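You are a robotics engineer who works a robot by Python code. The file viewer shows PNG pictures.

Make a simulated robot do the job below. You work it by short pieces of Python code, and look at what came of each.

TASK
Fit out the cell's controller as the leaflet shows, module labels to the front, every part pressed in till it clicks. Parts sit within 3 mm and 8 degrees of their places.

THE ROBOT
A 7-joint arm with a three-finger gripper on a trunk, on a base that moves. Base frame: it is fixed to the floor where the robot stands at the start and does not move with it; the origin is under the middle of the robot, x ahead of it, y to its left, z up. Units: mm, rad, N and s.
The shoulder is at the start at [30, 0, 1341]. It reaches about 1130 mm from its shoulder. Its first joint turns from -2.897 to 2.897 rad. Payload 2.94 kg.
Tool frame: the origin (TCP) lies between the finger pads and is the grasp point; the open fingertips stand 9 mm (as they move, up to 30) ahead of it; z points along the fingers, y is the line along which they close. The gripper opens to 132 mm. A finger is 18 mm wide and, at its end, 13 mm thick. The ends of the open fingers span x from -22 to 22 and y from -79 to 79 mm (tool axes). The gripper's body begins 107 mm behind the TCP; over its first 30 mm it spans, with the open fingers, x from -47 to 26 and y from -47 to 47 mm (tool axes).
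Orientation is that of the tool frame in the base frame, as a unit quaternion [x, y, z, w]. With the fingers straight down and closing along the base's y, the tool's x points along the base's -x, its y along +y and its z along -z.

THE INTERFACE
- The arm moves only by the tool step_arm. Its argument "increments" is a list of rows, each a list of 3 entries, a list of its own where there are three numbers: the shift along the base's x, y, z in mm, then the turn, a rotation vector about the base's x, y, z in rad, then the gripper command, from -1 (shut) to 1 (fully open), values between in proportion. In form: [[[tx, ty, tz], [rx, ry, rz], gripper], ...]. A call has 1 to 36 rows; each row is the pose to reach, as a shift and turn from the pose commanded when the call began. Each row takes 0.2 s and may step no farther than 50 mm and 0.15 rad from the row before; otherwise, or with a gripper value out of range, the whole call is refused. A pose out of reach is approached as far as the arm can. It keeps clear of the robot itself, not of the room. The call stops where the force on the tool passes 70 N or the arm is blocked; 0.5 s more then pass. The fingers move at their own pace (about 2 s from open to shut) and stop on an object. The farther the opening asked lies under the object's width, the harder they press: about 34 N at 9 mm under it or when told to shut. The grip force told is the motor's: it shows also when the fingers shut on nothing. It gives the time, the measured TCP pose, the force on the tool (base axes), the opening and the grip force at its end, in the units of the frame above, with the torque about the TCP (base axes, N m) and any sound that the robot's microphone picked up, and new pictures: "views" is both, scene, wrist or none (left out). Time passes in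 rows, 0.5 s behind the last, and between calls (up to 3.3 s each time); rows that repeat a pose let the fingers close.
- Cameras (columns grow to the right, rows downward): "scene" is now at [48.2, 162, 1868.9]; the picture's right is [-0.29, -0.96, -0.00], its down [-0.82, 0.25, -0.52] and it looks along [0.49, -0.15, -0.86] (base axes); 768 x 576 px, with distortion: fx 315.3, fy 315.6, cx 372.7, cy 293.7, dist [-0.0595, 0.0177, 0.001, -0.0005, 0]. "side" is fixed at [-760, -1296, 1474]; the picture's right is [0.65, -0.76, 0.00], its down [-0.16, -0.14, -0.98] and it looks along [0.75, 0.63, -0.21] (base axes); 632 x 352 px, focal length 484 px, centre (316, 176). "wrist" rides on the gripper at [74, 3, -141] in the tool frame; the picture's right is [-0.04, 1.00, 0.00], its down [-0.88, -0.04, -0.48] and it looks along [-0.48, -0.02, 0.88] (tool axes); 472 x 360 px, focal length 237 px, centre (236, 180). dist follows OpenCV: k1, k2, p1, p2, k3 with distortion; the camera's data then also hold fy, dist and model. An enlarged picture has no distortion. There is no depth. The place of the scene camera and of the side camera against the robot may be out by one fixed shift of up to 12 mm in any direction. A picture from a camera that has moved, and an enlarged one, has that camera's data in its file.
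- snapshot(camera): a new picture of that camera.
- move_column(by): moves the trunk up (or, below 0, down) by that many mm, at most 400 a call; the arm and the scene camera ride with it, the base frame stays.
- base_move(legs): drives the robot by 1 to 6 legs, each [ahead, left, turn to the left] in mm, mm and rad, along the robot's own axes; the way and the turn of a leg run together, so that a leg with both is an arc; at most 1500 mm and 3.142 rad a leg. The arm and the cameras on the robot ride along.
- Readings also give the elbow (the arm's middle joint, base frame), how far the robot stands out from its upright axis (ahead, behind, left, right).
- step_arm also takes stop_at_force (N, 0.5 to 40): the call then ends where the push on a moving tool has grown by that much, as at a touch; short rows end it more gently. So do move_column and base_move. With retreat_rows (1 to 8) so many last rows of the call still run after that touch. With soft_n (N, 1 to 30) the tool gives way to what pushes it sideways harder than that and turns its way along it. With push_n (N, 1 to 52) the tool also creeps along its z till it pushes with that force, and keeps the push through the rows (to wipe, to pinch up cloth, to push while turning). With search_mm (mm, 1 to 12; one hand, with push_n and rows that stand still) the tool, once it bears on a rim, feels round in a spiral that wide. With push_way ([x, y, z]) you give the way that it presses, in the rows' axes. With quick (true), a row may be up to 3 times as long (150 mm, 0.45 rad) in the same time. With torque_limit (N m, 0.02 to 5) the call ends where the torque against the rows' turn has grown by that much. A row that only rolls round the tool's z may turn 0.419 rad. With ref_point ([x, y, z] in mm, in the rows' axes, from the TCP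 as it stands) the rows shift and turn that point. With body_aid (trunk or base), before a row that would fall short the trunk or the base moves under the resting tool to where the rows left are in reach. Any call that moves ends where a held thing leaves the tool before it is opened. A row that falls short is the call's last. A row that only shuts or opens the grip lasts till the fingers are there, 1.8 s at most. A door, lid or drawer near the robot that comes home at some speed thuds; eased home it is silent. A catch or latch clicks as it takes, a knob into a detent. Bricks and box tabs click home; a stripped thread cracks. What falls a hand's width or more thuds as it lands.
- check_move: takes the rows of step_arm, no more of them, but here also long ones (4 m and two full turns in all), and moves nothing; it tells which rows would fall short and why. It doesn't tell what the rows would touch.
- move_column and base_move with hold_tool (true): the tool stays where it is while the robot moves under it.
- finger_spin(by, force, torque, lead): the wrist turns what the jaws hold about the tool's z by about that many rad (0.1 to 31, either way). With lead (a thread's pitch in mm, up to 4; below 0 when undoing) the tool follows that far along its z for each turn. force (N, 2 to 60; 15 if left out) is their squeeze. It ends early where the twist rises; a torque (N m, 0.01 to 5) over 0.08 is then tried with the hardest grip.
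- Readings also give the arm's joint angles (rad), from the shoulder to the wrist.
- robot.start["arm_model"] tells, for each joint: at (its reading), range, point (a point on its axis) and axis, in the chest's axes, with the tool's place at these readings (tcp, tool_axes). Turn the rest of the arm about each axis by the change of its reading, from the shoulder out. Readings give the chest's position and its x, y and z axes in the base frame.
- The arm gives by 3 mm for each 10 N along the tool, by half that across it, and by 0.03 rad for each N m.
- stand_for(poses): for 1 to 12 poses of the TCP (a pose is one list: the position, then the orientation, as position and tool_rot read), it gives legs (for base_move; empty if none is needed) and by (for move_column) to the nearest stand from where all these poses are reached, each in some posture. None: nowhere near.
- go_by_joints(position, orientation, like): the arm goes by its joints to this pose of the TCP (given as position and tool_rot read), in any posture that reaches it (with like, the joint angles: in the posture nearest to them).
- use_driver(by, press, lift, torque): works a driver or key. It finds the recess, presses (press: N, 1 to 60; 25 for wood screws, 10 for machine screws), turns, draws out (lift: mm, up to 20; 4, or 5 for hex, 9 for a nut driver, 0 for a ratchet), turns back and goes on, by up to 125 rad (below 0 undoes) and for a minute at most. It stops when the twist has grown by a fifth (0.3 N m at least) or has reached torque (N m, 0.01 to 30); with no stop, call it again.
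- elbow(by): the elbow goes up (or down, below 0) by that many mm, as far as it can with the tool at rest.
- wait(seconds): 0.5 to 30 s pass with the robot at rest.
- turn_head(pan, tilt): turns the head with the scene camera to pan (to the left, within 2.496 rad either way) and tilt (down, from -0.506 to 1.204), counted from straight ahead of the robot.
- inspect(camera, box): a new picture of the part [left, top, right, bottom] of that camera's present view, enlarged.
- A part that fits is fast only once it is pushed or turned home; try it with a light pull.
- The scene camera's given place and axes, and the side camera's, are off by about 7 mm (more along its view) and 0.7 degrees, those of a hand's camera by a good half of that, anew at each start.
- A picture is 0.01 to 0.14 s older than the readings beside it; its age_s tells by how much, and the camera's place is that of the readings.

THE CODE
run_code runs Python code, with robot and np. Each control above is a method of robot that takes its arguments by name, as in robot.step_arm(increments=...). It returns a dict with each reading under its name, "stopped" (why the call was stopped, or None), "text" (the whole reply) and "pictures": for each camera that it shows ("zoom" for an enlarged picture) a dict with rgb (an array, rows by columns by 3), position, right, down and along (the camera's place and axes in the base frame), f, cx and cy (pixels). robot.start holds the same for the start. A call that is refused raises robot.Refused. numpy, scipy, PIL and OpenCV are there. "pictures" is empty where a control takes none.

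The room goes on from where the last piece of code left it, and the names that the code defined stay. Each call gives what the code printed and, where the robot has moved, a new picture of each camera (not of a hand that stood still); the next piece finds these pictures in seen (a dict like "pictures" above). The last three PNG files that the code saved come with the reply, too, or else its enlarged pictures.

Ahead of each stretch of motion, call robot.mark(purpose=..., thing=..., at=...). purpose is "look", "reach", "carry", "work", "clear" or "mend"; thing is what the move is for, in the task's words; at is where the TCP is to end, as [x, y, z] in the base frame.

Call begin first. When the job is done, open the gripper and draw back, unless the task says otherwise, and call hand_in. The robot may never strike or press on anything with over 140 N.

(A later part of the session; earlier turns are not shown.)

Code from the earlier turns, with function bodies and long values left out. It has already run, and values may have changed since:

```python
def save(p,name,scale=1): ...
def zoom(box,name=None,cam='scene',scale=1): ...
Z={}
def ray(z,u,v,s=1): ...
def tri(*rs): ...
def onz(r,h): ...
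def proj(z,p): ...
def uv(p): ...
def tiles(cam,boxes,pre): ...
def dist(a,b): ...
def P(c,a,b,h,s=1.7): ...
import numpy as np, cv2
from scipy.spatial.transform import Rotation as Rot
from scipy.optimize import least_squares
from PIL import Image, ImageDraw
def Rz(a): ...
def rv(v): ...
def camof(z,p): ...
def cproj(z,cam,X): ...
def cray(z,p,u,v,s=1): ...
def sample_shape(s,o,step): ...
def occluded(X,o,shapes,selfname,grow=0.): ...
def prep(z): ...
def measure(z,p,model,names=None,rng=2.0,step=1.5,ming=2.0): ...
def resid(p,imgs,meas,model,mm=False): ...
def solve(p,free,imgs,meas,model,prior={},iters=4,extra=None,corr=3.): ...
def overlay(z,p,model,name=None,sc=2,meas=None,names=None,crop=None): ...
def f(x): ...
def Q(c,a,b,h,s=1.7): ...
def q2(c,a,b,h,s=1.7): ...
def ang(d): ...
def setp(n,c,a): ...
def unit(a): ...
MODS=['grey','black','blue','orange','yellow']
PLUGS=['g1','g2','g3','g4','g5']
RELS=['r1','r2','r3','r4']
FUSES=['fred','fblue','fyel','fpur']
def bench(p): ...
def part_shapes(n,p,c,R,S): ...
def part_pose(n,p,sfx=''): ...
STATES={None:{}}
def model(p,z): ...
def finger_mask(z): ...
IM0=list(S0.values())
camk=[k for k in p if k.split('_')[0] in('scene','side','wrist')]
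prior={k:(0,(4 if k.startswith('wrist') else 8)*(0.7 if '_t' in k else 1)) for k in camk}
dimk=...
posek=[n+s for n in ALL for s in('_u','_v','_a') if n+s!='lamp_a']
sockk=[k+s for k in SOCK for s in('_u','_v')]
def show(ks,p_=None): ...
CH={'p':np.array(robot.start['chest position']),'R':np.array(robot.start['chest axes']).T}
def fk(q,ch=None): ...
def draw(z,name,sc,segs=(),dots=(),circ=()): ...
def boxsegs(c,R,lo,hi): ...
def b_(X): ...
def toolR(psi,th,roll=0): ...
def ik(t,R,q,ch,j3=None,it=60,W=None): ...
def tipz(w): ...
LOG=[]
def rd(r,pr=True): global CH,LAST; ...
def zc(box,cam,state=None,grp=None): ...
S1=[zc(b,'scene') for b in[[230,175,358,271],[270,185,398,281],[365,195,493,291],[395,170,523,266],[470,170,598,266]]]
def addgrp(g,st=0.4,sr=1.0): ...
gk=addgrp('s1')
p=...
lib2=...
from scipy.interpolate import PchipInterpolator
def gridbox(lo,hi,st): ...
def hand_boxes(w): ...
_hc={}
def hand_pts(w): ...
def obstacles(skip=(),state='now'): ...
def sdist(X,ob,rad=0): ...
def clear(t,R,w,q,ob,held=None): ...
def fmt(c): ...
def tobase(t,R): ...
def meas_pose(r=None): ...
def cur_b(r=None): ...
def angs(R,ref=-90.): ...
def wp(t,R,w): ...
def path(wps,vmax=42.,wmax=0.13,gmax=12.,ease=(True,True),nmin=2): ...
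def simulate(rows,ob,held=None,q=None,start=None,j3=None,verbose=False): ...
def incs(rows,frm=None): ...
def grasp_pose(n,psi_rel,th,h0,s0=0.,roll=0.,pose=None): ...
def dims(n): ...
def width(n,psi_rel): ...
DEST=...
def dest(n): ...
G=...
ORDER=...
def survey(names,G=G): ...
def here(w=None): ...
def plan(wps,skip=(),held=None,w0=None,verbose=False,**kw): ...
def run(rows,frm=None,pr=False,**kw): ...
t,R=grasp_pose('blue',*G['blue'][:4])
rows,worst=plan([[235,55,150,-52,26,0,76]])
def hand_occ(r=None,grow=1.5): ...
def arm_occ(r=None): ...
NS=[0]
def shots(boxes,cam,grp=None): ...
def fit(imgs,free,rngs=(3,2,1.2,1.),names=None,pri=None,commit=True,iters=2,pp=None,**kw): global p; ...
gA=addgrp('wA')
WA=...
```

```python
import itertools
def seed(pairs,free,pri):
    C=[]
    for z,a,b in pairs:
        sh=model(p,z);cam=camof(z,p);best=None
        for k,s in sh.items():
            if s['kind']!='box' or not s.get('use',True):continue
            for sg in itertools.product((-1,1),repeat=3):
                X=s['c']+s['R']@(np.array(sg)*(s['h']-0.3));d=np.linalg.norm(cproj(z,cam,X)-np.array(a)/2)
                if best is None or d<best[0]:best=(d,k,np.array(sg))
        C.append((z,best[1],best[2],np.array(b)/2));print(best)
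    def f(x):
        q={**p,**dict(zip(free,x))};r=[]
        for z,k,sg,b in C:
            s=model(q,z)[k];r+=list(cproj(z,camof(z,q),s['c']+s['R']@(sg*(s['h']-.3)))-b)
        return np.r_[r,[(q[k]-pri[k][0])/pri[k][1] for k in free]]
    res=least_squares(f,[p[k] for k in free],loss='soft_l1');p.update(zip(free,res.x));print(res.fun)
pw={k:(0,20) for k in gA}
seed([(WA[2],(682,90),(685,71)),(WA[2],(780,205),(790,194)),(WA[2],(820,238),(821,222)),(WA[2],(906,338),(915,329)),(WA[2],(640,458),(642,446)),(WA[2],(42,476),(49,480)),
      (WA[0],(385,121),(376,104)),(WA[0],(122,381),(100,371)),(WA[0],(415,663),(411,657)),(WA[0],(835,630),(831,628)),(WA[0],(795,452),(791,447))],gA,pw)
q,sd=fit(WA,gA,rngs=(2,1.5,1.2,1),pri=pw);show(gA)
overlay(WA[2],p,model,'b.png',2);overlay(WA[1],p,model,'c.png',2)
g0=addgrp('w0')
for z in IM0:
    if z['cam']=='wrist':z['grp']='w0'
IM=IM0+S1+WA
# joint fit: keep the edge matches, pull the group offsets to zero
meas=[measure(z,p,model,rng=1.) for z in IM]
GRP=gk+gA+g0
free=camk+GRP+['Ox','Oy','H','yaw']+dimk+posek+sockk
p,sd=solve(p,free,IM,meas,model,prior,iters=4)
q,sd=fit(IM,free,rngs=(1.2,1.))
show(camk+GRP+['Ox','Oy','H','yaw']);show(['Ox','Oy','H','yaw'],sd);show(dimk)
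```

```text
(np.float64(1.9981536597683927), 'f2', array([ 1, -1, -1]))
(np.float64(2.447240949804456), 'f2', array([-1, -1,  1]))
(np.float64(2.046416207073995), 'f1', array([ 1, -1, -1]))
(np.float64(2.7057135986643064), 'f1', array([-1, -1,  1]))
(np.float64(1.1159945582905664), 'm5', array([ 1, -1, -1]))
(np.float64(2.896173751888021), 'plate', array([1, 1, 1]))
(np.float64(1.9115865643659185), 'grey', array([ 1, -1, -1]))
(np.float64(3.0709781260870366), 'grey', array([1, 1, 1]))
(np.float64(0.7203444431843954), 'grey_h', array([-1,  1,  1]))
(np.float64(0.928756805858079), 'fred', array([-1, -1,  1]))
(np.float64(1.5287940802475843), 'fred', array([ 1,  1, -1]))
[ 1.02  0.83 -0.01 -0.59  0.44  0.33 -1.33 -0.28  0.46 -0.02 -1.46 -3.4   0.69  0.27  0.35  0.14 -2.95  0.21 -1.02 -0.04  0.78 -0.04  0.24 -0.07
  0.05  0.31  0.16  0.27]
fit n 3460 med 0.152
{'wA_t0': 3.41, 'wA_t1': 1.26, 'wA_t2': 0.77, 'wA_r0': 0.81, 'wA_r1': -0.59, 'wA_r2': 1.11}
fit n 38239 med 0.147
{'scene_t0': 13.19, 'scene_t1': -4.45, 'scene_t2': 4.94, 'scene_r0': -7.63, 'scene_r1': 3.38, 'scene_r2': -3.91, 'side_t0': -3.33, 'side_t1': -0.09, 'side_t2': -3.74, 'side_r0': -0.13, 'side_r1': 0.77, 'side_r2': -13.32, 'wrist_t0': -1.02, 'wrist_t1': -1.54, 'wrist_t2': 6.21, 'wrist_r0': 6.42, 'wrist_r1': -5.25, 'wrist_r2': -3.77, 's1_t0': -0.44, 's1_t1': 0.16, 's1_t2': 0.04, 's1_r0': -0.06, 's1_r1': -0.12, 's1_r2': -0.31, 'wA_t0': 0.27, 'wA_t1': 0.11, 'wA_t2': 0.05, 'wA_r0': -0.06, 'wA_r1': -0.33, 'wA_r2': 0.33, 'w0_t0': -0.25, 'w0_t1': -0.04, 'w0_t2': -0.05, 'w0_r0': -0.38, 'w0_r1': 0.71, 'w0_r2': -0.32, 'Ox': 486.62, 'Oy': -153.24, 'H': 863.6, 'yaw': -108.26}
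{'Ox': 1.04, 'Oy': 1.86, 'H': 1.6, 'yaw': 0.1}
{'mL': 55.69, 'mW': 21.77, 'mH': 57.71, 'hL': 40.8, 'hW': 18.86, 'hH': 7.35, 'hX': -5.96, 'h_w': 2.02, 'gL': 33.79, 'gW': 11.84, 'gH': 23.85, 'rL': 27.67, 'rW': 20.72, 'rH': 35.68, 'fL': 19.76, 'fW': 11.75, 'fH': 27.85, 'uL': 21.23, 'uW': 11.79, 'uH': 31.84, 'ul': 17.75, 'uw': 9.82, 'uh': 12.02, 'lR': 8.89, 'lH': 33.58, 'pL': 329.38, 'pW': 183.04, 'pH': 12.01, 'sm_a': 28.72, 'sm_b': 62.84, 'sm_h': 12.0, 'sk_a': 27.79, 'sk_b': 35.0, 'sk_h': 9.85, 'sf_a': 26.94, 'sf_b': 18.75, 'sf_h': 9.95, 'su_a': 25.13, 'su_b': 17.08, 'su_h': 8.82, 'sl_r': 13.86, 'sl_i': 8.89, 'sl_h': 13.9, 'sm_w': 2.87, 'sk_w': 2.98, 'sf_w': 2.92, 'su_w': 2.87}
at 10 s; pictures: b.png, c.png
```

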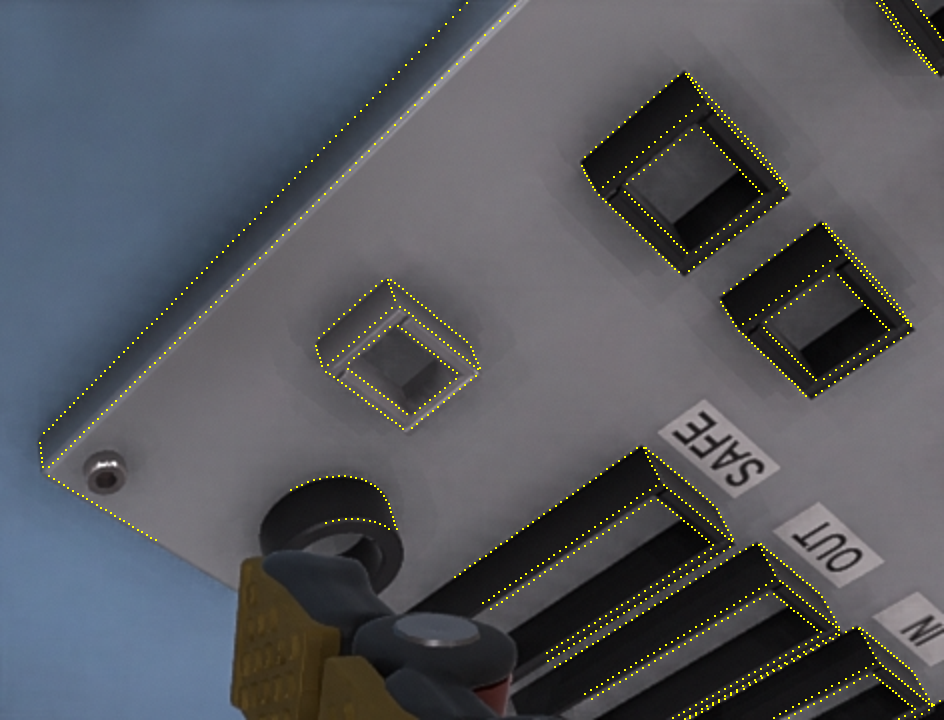

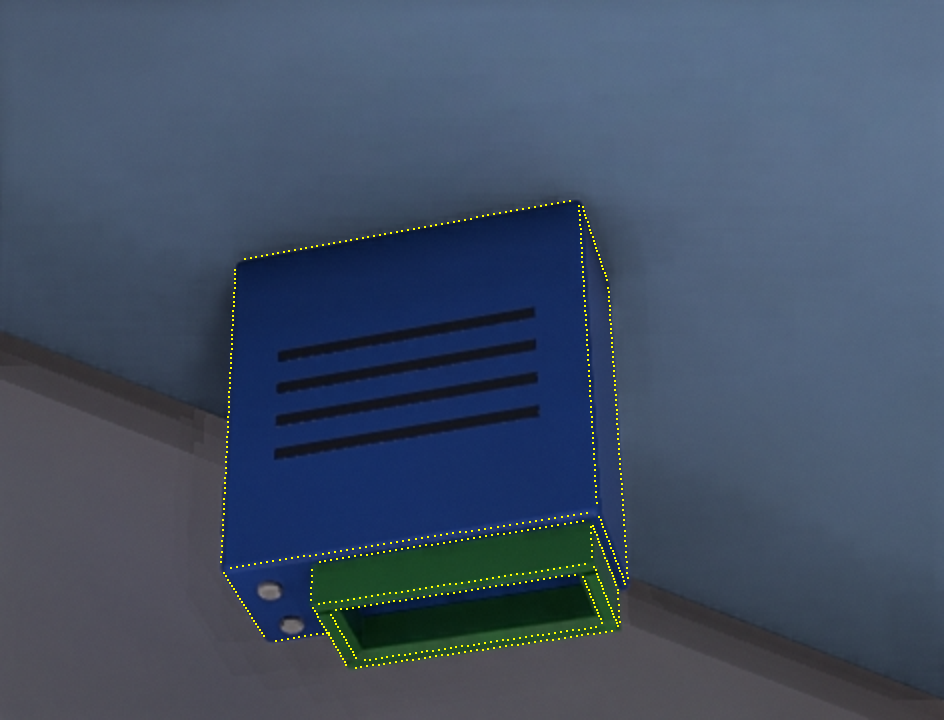

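```python
def boxaround(cam,X,size):
    z=robot.snapshot(camera=cam)['pictures'][cam] if cam not in seen else seen[cam]
    z=dict(z,cam=cam);c=camof(z,p);q=(np.asarray(X)-c[0])@c[1];x,y=q[0]/q[2],q[1]/q[2]
    if 'dist' in z:
        k=z['dist'];r2=x*x+y*y;f=1+k[0]*r2+k[1]*r2*r2;x,y=x*f,y*f
    x=z['cx']+z['f']*x;y=z['cy']+z['f']*y;Hh,Ww=z['rgb'].shape[:2];hw=size/2;hh=hw*Hh/Ww
    x=np.clip(x,hw,Ww-hw);y=np.clip(y,hh,Hh-hh)
    return [x-hw,y-hh,x+hw,y+hh]
t,R=meas_pose();w=LAST['gripper_width'];tz=tipz(w);print(tz)
segs=sum([boxsegs(t,R,a,b) for a,b in hand_boxes(w)['tip']],[])
F1=shots([[120,145,210,213],[275,125,355,215]],'wrist');F2=shots([boxaround('side',t,105)],'side');F3=shots([boxaround('scene',t,128)],'scene')
draw(F1[0],'a.png',2,segs);draw(F1[1],'b.png',2,segs);draw(F2[0],'c.png',2,segs);draw(F3[0],'d.png',1.5,segs)
def montage(fs,name,cols=2):
    ims=[Image.open(f) if isinstance(f,str) else f for f in fs];w_=max(i.width for i in ims);h_=max(i.height for i in ims);rws=(len(ims)+cols-1)//cols
    m=Image.new('RGB',(w_*cols,h_*rws))
    for i,im in enumerate(ims): m.paste(im,((i%cols)*w_,(i//cols)*h_))
    m.save(name)
montage(['a.png','b.png'],'e.png')
```

```text
28.28043081829324
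at 10 s; pictures: c.png, d.png, e.png
```

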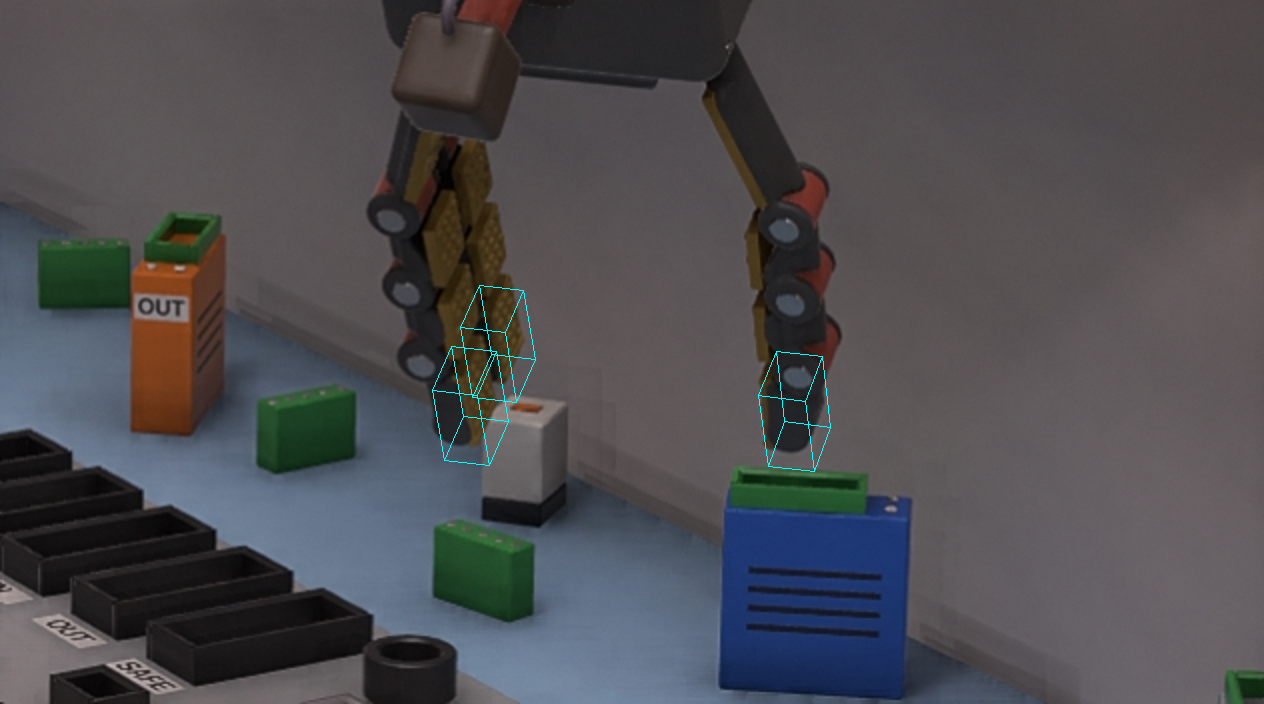

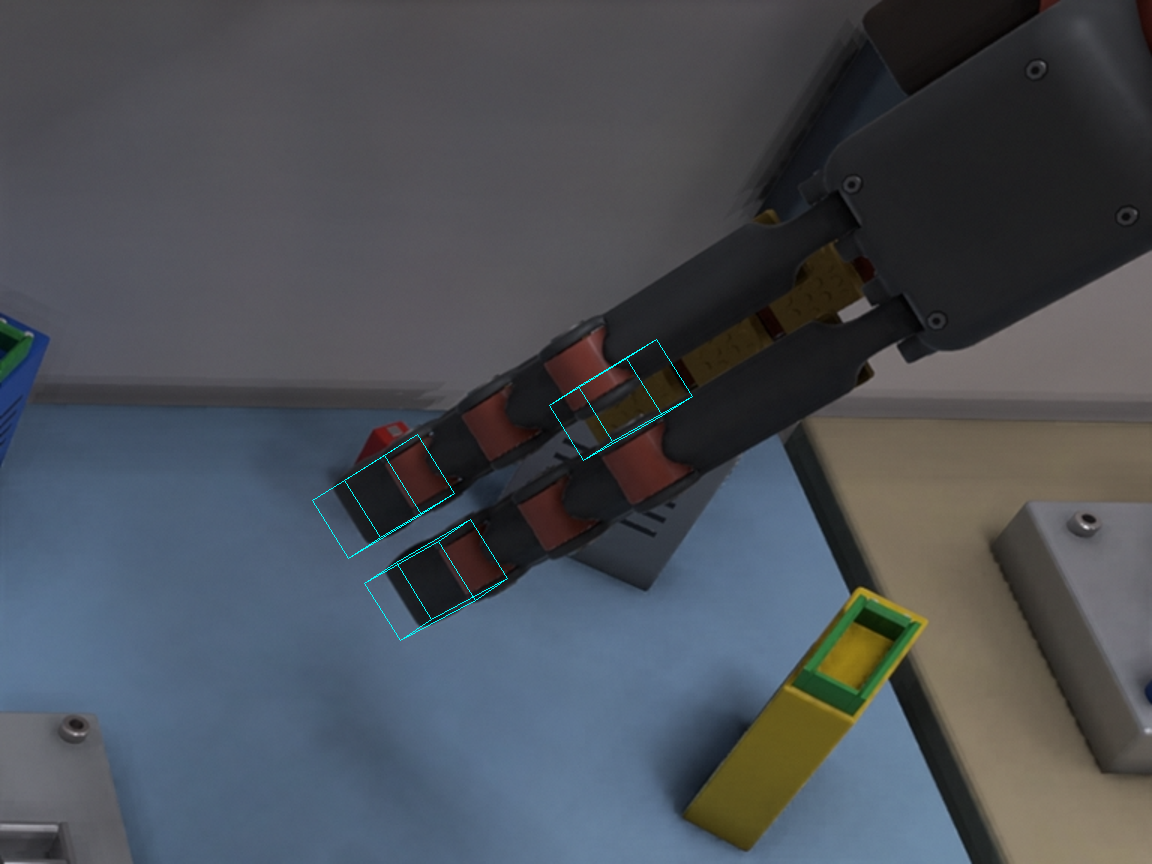

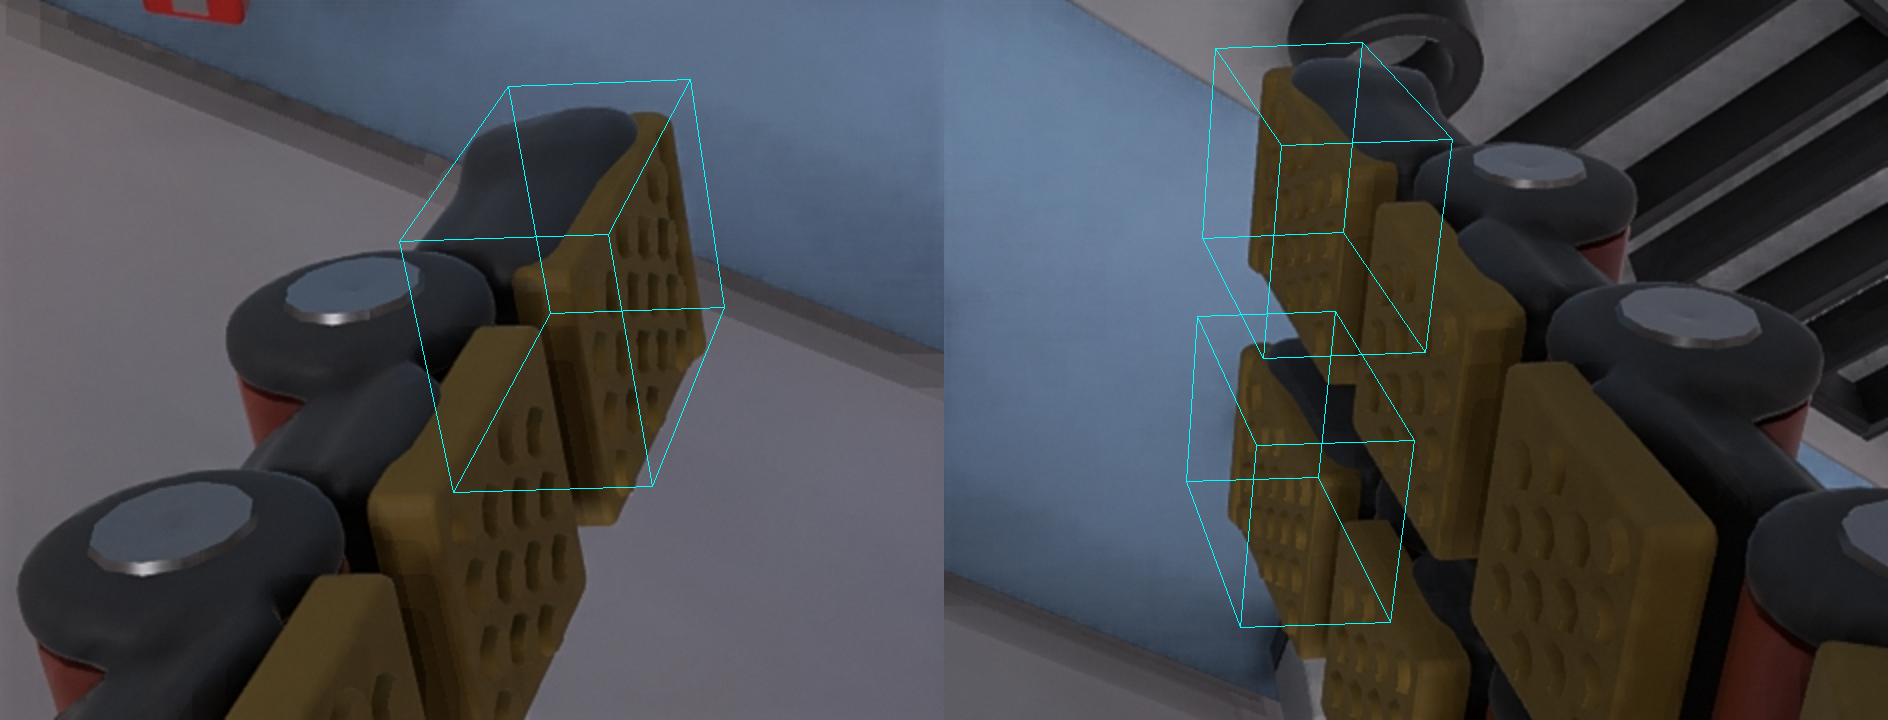

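```python
p.update(padW=18.,padT=3.5,padL0=24.,padL1=21.,padO1=27.,padX=13.,padY=0.,tz132=9.,tz76=23.)
_model0=model
def model(p,z):
    S=_model0(p,z)
    if z.get('pads'):
        t,R=z['tool'];w=z['w'];tz=p[z['pads']]
        for j,(x,sg) in enumerate([(0,-1),(p['padX'],1),(-p['padX'],1)]):
            for i,(o_,L) in enumerate([(0,p['padL0']),(p['padO1'],p['padL1'])]):
                S[f'pad{j}{i}']=dict(obj='pads',c=t+R@np.array([x,sg*(w/2+p['padY']+p['padT']/2),tz-o_-L/2]),R=R,h=np.array([p['padW'],p['padT'],L])/2,bev=1.,kind='box',wc=0.15,wb=1.)
            S[f'fb{j}']=dict(obj='hand',use=False,c=t+R@np.array([x,sg*(w/2+11),tz-45]),R=R,h=np.array([8,7,45.]),bev=0,kind='box')
            S[f'pad{j}2']=dict(obj='hand',use=False,c=t+R@np.array([x,sg*(w/2+2),tz-63]),R=R,h=np.array([9.5,2.2,12.]),bev=0,kind='box')
    return S
for z in F1+F2: z['pads']='tz76';z['occ']=[]
F0=[dict(Z['w2'],cam='wrist',grp='w0',pads='tz132',tool=meas_pose(robot.start),w=132.),dict(Z['sideG'],cam='side',pads='tz132',tool=meas_pose(robot.start),w=132.)]
st0=robot.start['pictures']['wrist'];F0.append(dict(st0,cam='wrist',grp='w0',pads='tz132',tool=meas_pose(robot.start),w=132.))
for z in F1: z['grp']=None
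montage([overlay(z,p,model,None,2,names=['pads']) for z in F1+[F0[0],F0[2]]],'a.png')
```

```text
at 10 s; pictures: a.png
```

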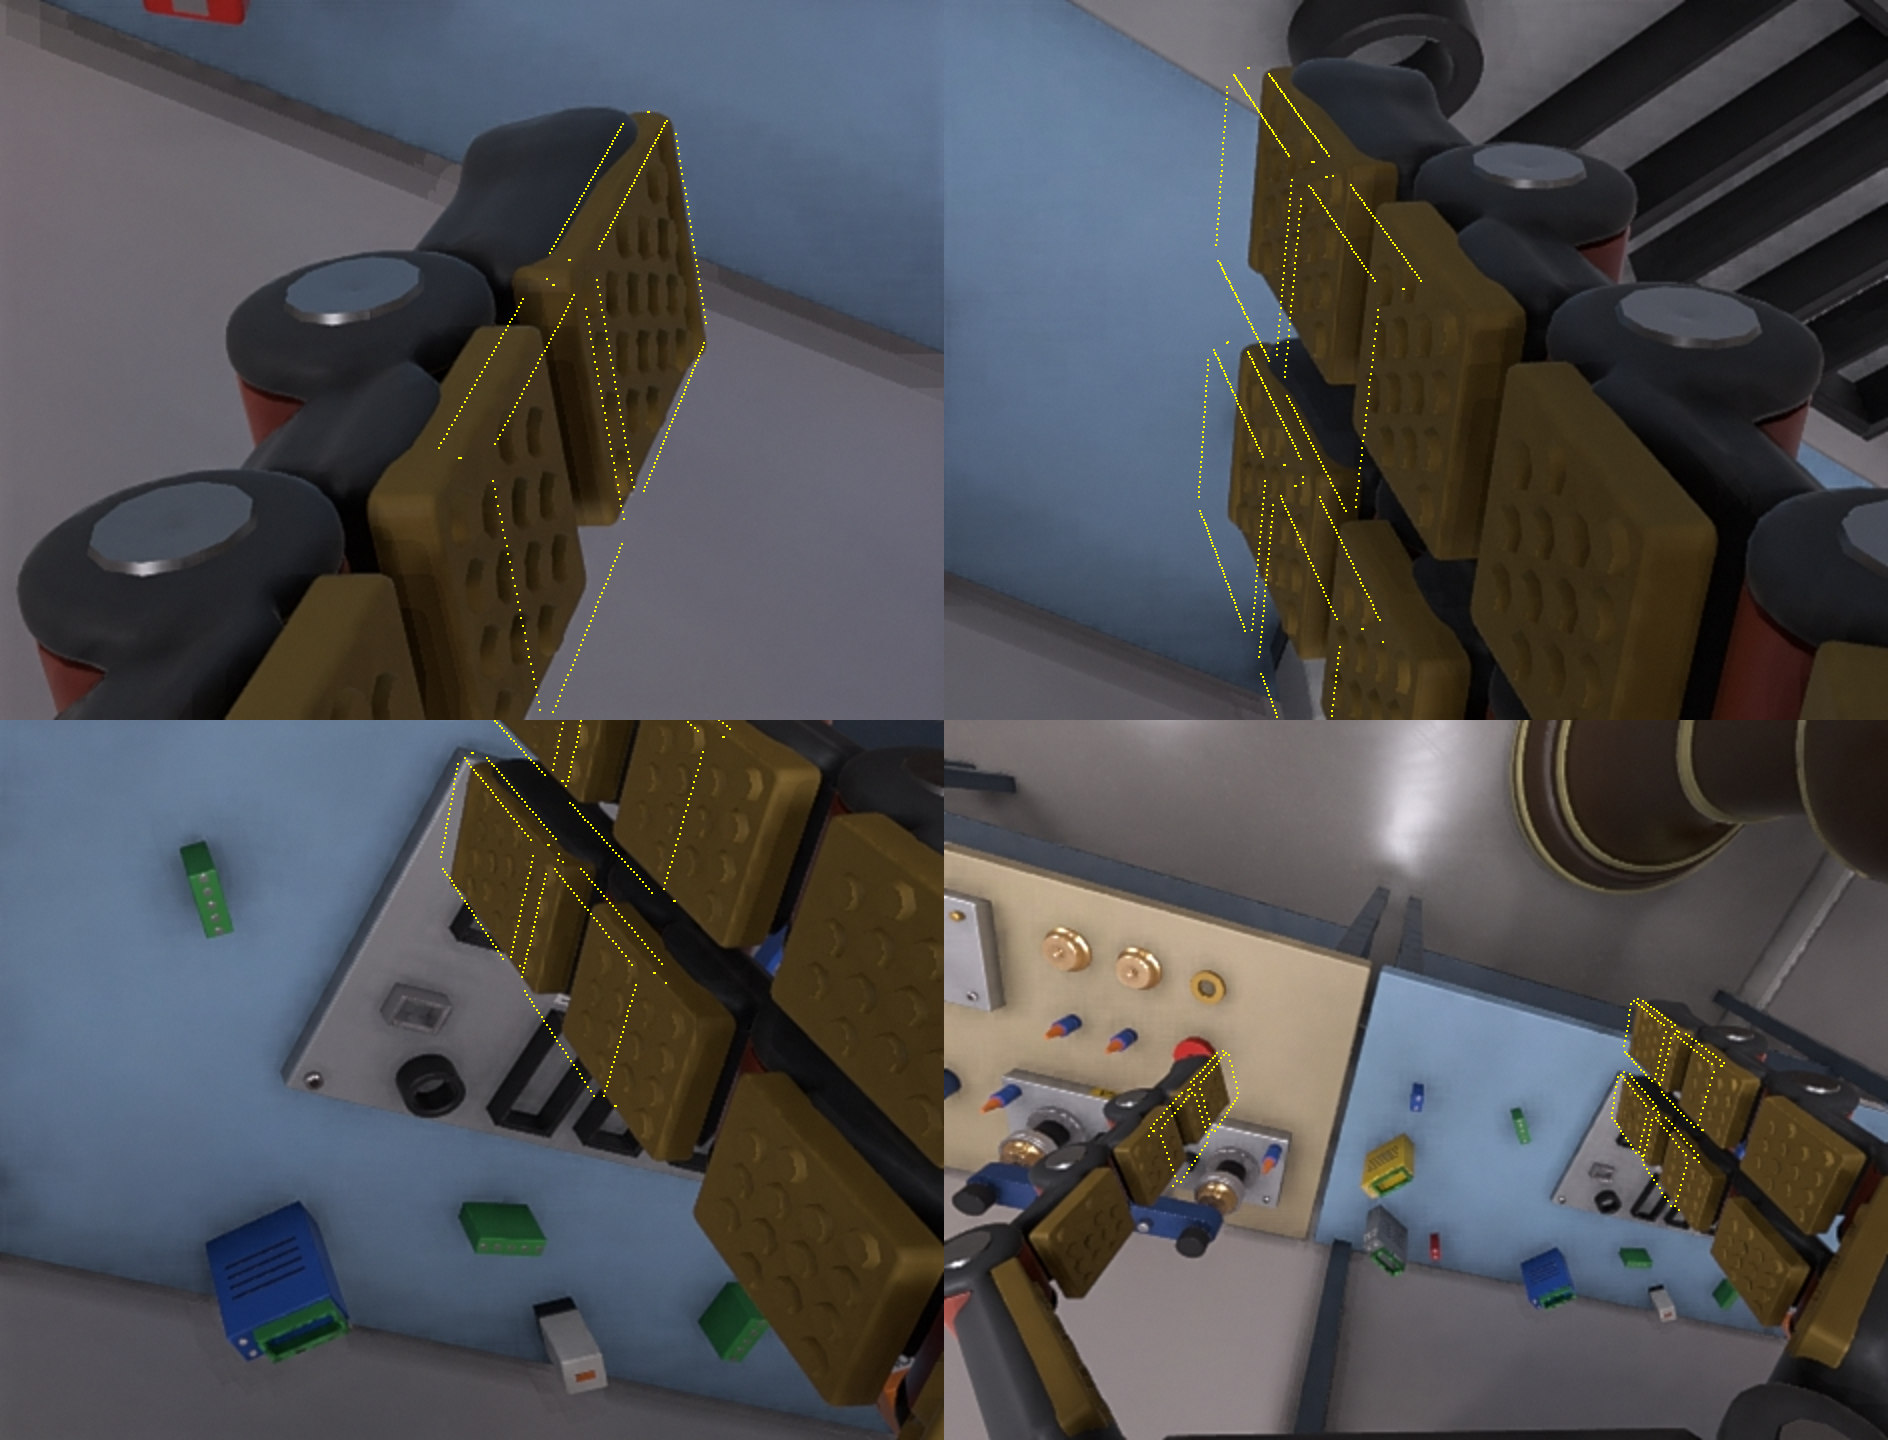

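```python
p.update(padA=2.,padS=2.5,padL0=25.,padO1=28.,padL1=22.,padY=1.0,padT=4.)
def model(p,z):
    S=_model0(p,z)
    if z.get('pads'):
        t,R=z['tool'];w=z['w'];tz=p[z['pads']]
        for j,(x,sg) in enumerate([(0,-1),(p['padX'],1),(-p['padX'],1)]):
            Rf=rv([sg*np.radians(p['padA']),0,0]);tip=np.array([x,sg*(w/2+p['padY']),tz])
            S[f'pad{j}0']=dict(obj='pads',c=t+R@(tip+Rf@[0,sg*p['padT']/2,-p['padL0']/2]),R=R@Rf,h=np.array([p['padW'],p['padT'],p['padL0']])/2,bev=1.,kind='box',wc=0.1,wb=1.)
            S[f'pad{j}1']=dict(obj='pads',use=False,c=t+R@(tip+[0,sg*(p['padS']+2),-39]),R=R,h=np.array([9.5,2.5,12]),bev=1.,kind='box')
            S[f'fb{j}']=dict(obj='hand',use=False,c=t+R@np.array([x,sg*(w/2+11),tz-45]),R=R,h=np.array([9.5,7,45.]),bev=0,kind='box')
    return S
padk=['padW','padT','padL0','padX','padY','padA','tz76','tz132']
pp=dict(p);pp['wrist_t0']+=1.3
FF=F1+[F0[0],F0[2]]
q,sd=fit(FF,['wrist_t0','wrist_t1','wrist_t2']+padk,rngs=(2,1.5,1,0.7,0.5),names=['pads'],pp=pp,commit=False,pri={'tz132':(9,.5),'padW':(18,.3),'padX':(13,.3),'wrist_t0':(p['wrist_t0'],2),'wrist_t1':(p['wrist_t1'],2),'wrist_t2':(p['wrist_t2'],2)})
show(['wrist_t0','wrist_t1','wrist_t2']+padk,q);show(['wrist_t0','wrist_t1','wrist_t2']+padk,sd)
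montage([overlay(z,q,model,None,2,names=['pads']) for z in F1+[F0[0],F0[2]]],'a.png')
```

```text
fit n 257 med 0.154
{'wrist_t0': 0.01, 'wrist_t1': -2.92, 'wrist_t2': 7.43, 'padW': 18.02, 'padT': 4.0, 'padL0': 26.49, 'padX': 13.19, 'padY': 1.91, 'padA': 1.03, 'tz76': 26.39, 'tz132': 8.86}
{'wrist_t0': 0.09, 'wrist_t1': 0.35, 'wrist_t2': 1.14, 'padW': 0.29, 'padT': 5.0, 'padL0': 1.9, 'padX': 0.14, 'padY': 0.44, 'padA': 0.7, 'tz76': 1.11, 'tz132': 0.49}
at 10 s; pictures: a.png
```

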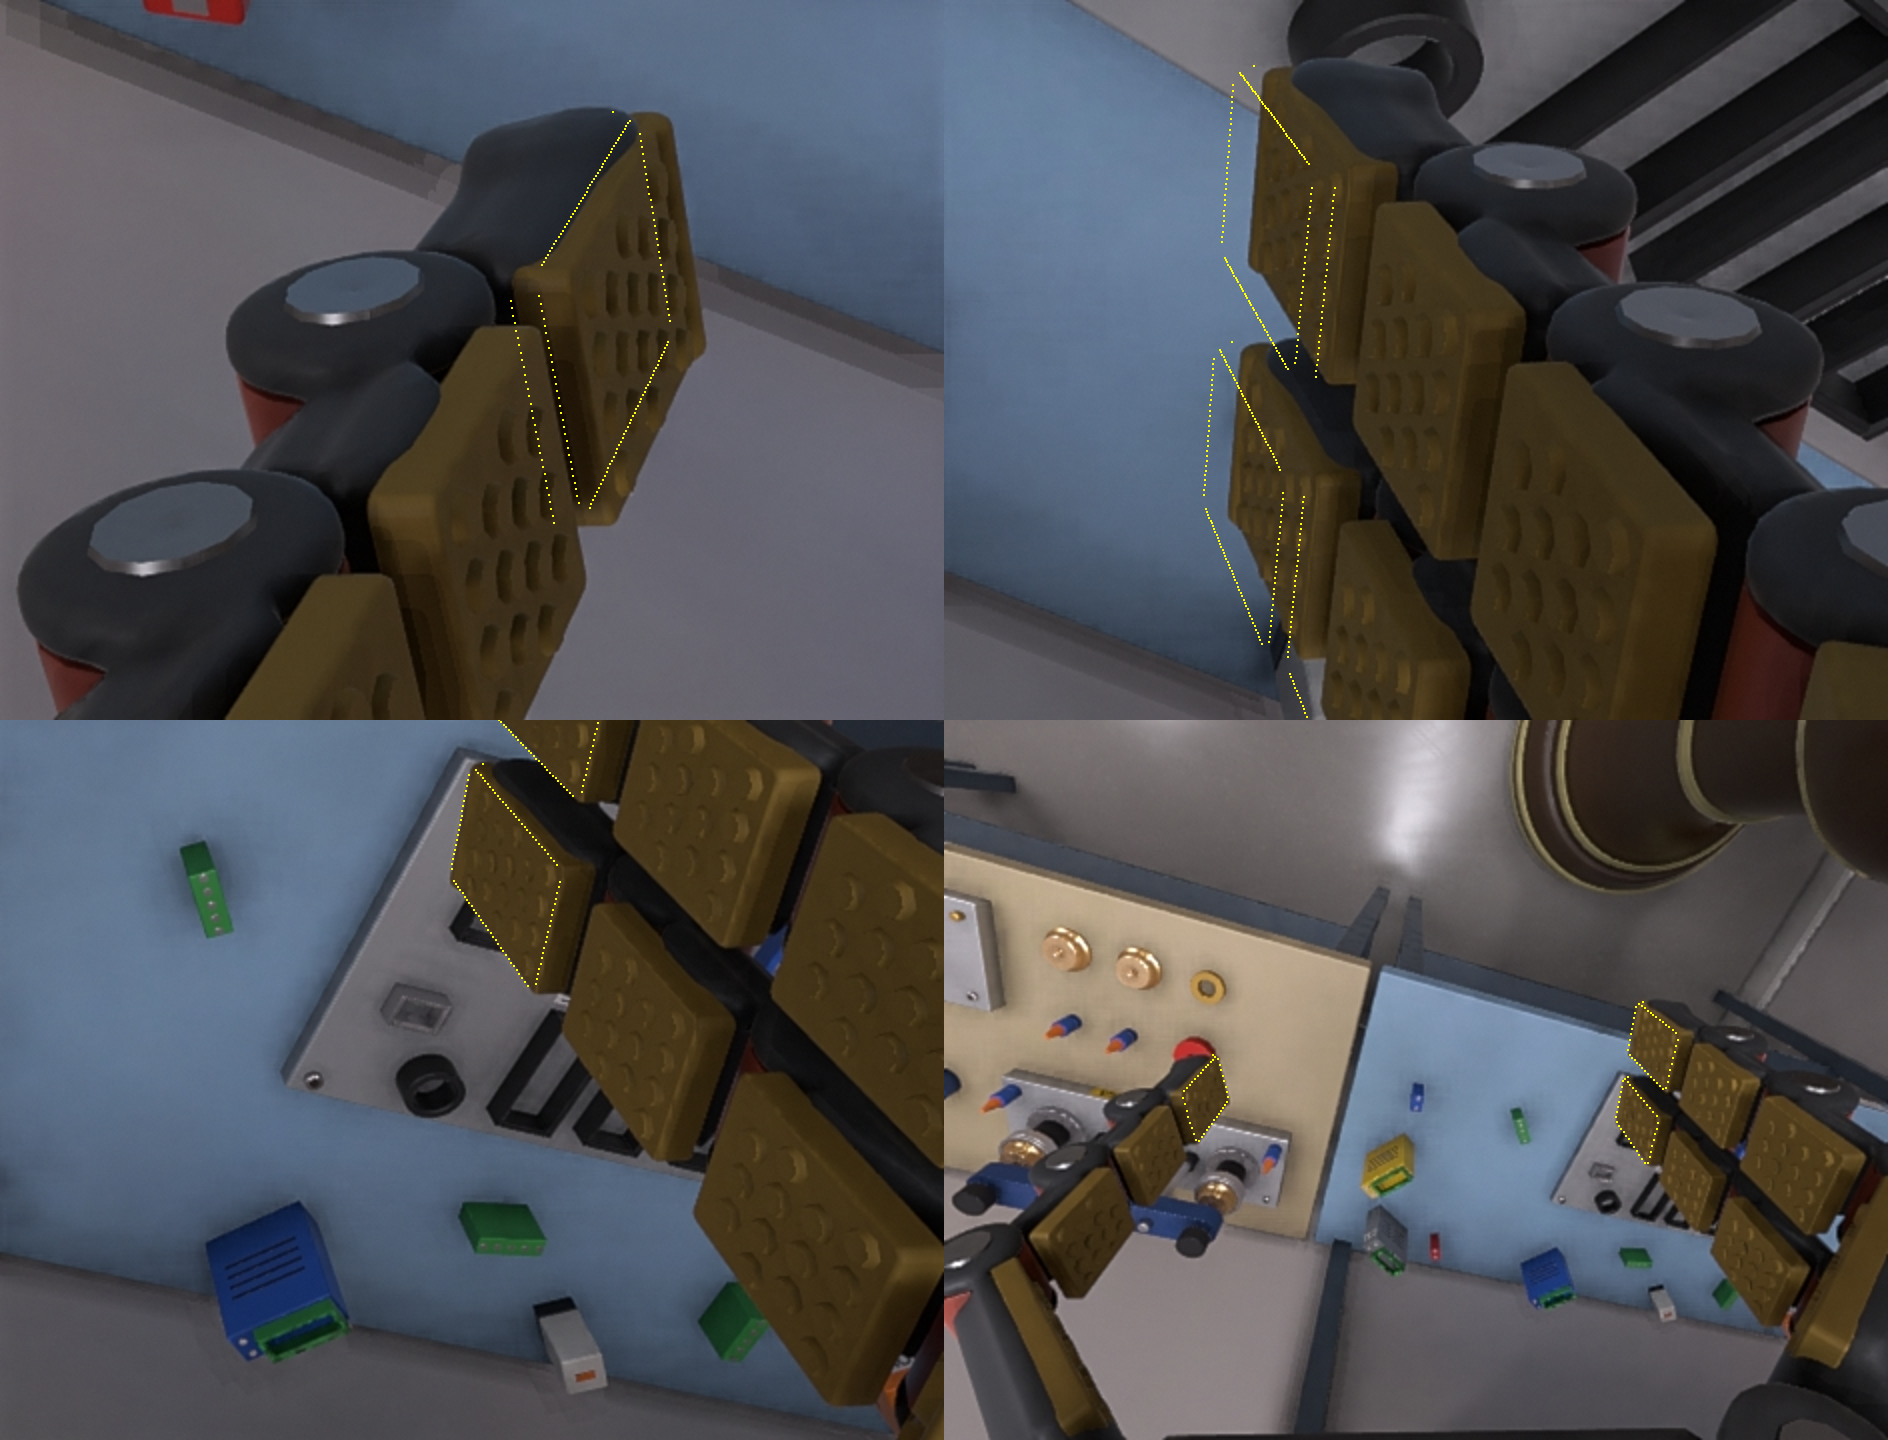

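```python
for z in FF:
    t,R=z['tool'];print(R.T@(z['position']-t),R.T@z['right'],R.T@z['along']*100,z['f'],z['cx'],z['cy'])
p.update(tz76c=2.,tz132c=0.,tz76y=1.,tz132y=1.9)
def model(p,z):
    S=_model0(p,z)
    if z.get('pads'):
        t,R=z['tool'];w=z['w'];k=z['pads'];tz=p[k]
        for j,(x,sg) in enumerate([(0,-1),(p['padX'],1),(-p['padX'],1)]):
            Rf=rv([sg*np.radians(p['padA']),0,0]);tip=np.array([x,sg*(w/2+p[k+'y'])+p[k+'c'],tz])
            S[f'pad{j}0']=dict(obj='pads',c=t+R@(tip+Rf@[0,sg*p['padT']/2,-p['padL0']/2]),R=R@Rf,h=np.array([p['padW'],p['padT'],p['padL0']])/2,bev=1.,kind='box',wc=0.1,wb=1.)
            S[f'pad{j}1']=dict(obj='pads',use=False,c=t+R@(tip+[0,sg*(p['padS']+2),-40]),R=R,h=np.array([9.5,2.5,12]),bev=1.,kind='box')
            S[f'fb{j}']=dict(obj='hand',use=False,c=t+R@(tip+[0,sg*11,-45]),R=R,h=np.array([9.5,7,45.]),bev=0,kind='box')
    return S
padk=['padW','padL0','padX','padA','tz76','tz132','tz76c','tz76y','tz132y']
pp={**p,**{k:q[k] for k in ['wrist_t0','wrist_t1','wrist_t2','padW','padL0','padX','padA','tz76','tz132']}};pp['tz76c']=2.6;pp['tz76y']=1.8
q,sd=fit(FF,['wrist_t0','wrist_t1','wrist_t2']+padk,rngs=(1.5,1,0.7,0.5,.5),names=['pads'],pp=pp,commit=False,pri={'tz132':(9,.5),'padW':(18,.3),'padX':(13,.3),'wrist_t0':(p['wrist_t0'],2),'wrist_t1':(p['wrist_t1'],2),'wrist_t2':(p['wrist_t2'],2)})
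show(['wrist_t0','wrist_t1','wrist_t2']+padk,q);show(['wrist_t0','wrist_t1','wrist_t2']+padk,sd)
montage([overlay(z,q,model,None,2,names=['pads']) for z in F1]+[overlay(F2[0],q,model,None,4,names=['pads'],crop=[190,120,430,250])],'a.png')
```

```text
[  73.11    3.97 -142.45] [-0.04  1.   -0.  ] [-47.44  -2.01  88.  ] 1241.5 608.4 185.2
[  73.11    3.97 -142.45] [-0.04  1.   -0.  ] [-47.44  -2.01  88.  ] 946.9 -80.0 220.0
[  73.89    1.74 -142.15] [-0.04  1.    0.  ] [-47.62  -1.96  87.9 ] 608.7 -31.4 25.7
[  73.89    1.74 -142.15] [-0.04  1.    0.  ] [-47.62  -1.96  87.9 ] 236.7 236.0 180.0
fit n 356 med 0.104
{'wrist_t0': 0.01, 'wrist_t1': -2.95, 'wrist_t2': 7.33, 'padW': 18.11, 'padL0': 26.46, 'padX': 13.17, 'padA': 1.5, 'tz76': 26.08, 'tz132': 8.9, 'tz76c': 2.36, 'tz76y': 1.92, 'tz132y': 1.93}
{'wrist_t0': 0.11, 'wrist_t1': 0.28, 'wrist_t2': 1.6, 'padW': 0.23, 'padL0': 0.54, 'padX': 0.15, 'padA': 0.49, 'tz76': 0.68, 'tz132': 0.49, 'tz76c': 0.13, 'tz76y': 0.42, 'tz132y': 0.69}
at 10 s; pictures: a.png
```

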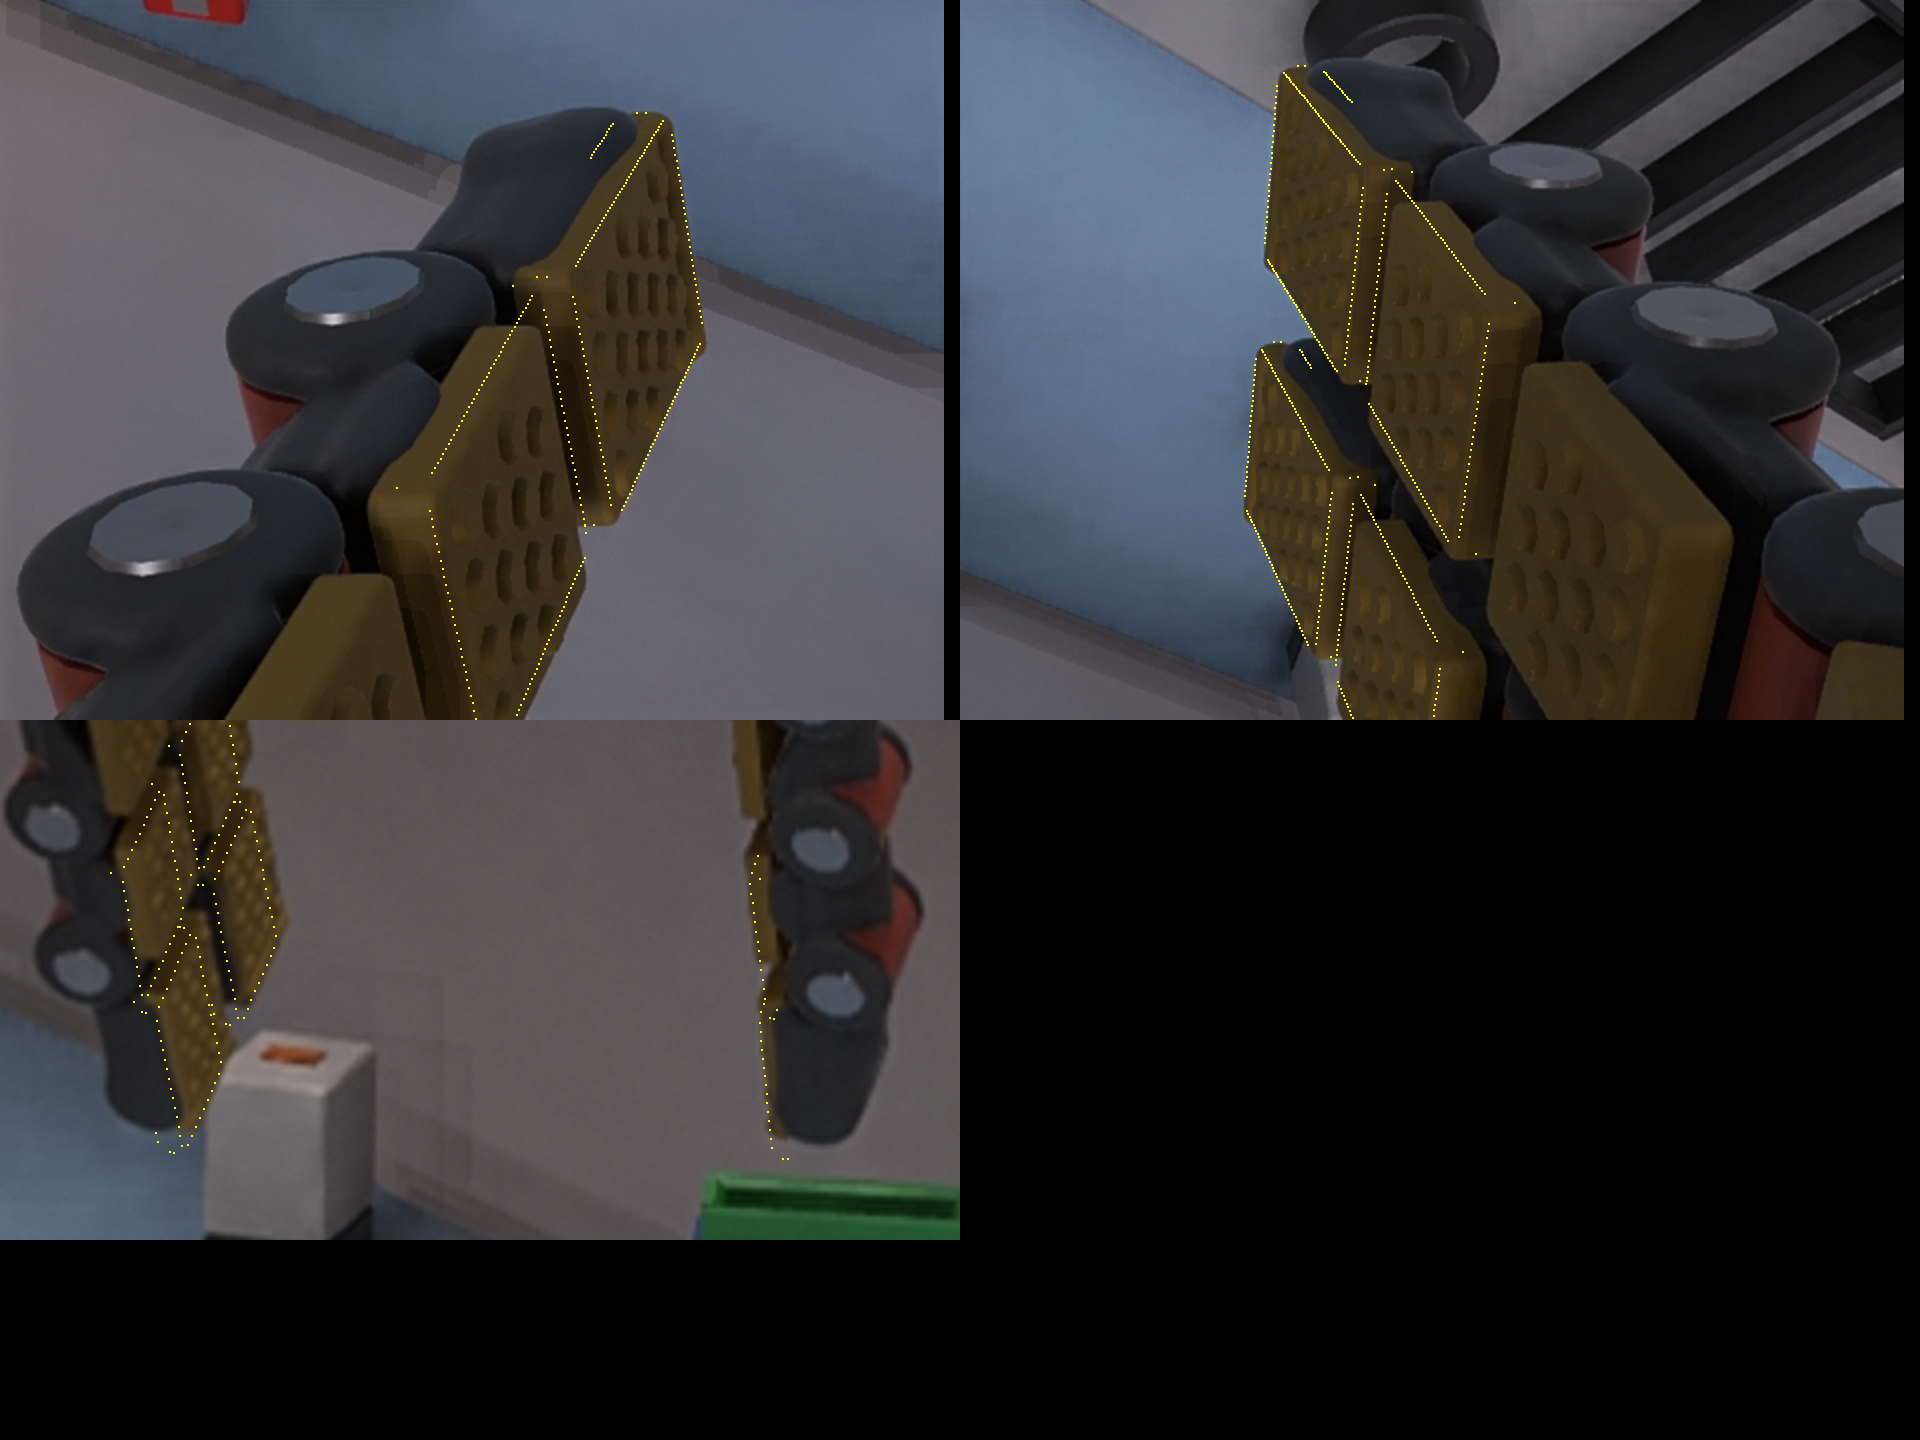

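```python
def zR(z):
    R=np.stack([z['right'],z['down'],z['along']],1).astype(float);u_,_,vt=np.linalg.svd(R);return u_@vt
RCT=Rot.from_matrix([FF[0]['tool'][1].T@zR(FF[0]),FF[2]['tool'][1].T@zR(FF[2])]).mean().as_matrix();TCT=np.array([74,3,-141.]);print(RCT)
def cam_tool(z):
    R=zR(z)@RCT.T;return np.array(z['position'],float)-R@TCT,R
def read_pose(r): return np.array(r['position'],float),Rot.from_quat(r['tool_rot']).as_matrix()
def meas_pose(r=None):
    r=r or LAST
    if '_tool' not in r:
        assert r is LAST
        z=r['pictures'].get('wrist') or robot.snapshot(camera='wrist')['pictures']['wrist']
        r['_tool']=cam_tool(z);LOG[-1]['_tool']=r['_tool']
    return r['_tool']
TS=cam_tool(st0);TA_=meas_pose();print(TS[0],robot.start['position'],TA_[0],LAST['position'])
for z in F1+F2: z['tool']=TA_
for z in F0: z['tool']=TS;z['grp']=None
p.update({k:q[k] for k in padk});p.update(tz76c=0.,tz132c=0.)
pp=dict(p);pp.update(wrist_t0=-1.25,wrist_t1=-2.3,wrist_t2=6.5)
FF=F1+[F0[0],F0[2]]
padk=['padW','padL0','padX','padA','tz76','tz132','tz76y','tz132y']
prior.update({'tz132':(9,.5),'padW':(18,.3),'padX':(13,.3),'padL0':(26,2),'padA':(1,2),'tz76':(25,4),'tz76y':(1.5,1.5),'tz132y':(1.5,1.5)})
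q,sd=fit(FF,['wrist_t0','wrist_t1','wrist_t2']+padk,rngs=(1.5,1,0.7,0.5,.5),names=['pads'],pp=pp,commit=False);show(['wrist_t0','wrist_t1','wrist_t2']+padk,q)
mF=[measure(z,q,model,names=['pads'],rng=.5) for z in FF]
for i,z in enumerate(FF): z['state']=f'F{i}';STATES[f'F{i}']={}
meas=[measure(z,p,model,rng=1.) for z in IM]
p.update({k:q[k] for k in padk})
for k in gA+g0: prior[k]=(0,0.7 if '_t' in k else 1.5)
free=camk+GRP+['Ox','Oy','H','yaw']+dimk+posek+sockk+padk
p,sd=solve(p,free,IM+FF,meas+mF,model,prior,iters=4)
show(camk+GRP+['Ox','Oy','H','yaw']+padk);show(['Ox','Oy','H','yaw'],sd)
montage([overlay(F0[1],p,model,None,4,names=['pads'],crop=[240,220,420,350]),overlay(F2[0],p,model,None,4,names=['pads'],crop=[190,120,430,250])],'a.png')
```

```text
[[-0.04 -0.88 -0.48]
 [ 1.   -0.04 -0.02]
 [ 0.   -0.48  0.88]]
[ 185.86 -485.73 1180.52] [185.6, -484.5, 1179.3] [ 465.24 -389.19 1018.36] [465.5, -390.1, 1016.8]
fit n 345 med 0.133
{'wrist_t0': -1.39, 'wrist_t1': -2.37, 'wrist_t2': 5.72, 'padW': 18.19, 'padL0': 26.64, 'padX': 13.26, 'padA': 1.43, 'tz76': 28.06, 'tz132': 8.76, 'tz76y': 2.49, 'tz132y': 2.1}
{'scene_t0': 13.47, 'scene_t1': -3.72, 'scene_t2': 5.11, 'scene_r0': -7.57, 'scene_r1': 3.28, 'scene_r2': -4.14, 'side_t0': -2.96, 'side_t1': 0.73, 'side_t2': -4.63, 'side_r0': -0.13, 'side_r1': 0.53, 'side_r2': -13.39, 'wrist_t0': -1.41, 'wrist_t1': -2.41, 'wrist_t2': 6.48, 'wrist_r0': 6.16, 'wrist_r1': -5.1, 'wrist_r2': -4.04, 's1_t0': -0.4, 's1_t1': 0.13, 's1_t2': -0.07, 's1_r0': -0.04, 's1_r1': -0.08, 's1_r2': -0.31, 'wA_t0': 0.13, 'wA_t1': 0.24, 'wA_t2': 0.15, 'wA_r0': -0.03, 'wA_r1': -0.05, 'wA_r2': 0.31, 'w0_t0': -0.06, 'w0_t1': -0.0, 'w0_t2': -0.1, 'w0_r0': -0.51, 'w0_r1': 0.84, 'w0_r2': -0.43, 'Ox': 486.32, 'Oy': -153.41, 'H': 862.74, 'yaw': -108.25, 'padW':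 18.16, 'padL0': 26.52, 'padX': 13.2, 'padA': 1.49, 'tz76': 27.87, 'tz132': 8.76, 'tz76y': 2.28, 'tz132y': 1.79}
{'Ox': 1.01, 'Oy': 0.69, 'H': 1.12, 'yaw': 0.09}
at 10 s; pictures: a.png
```

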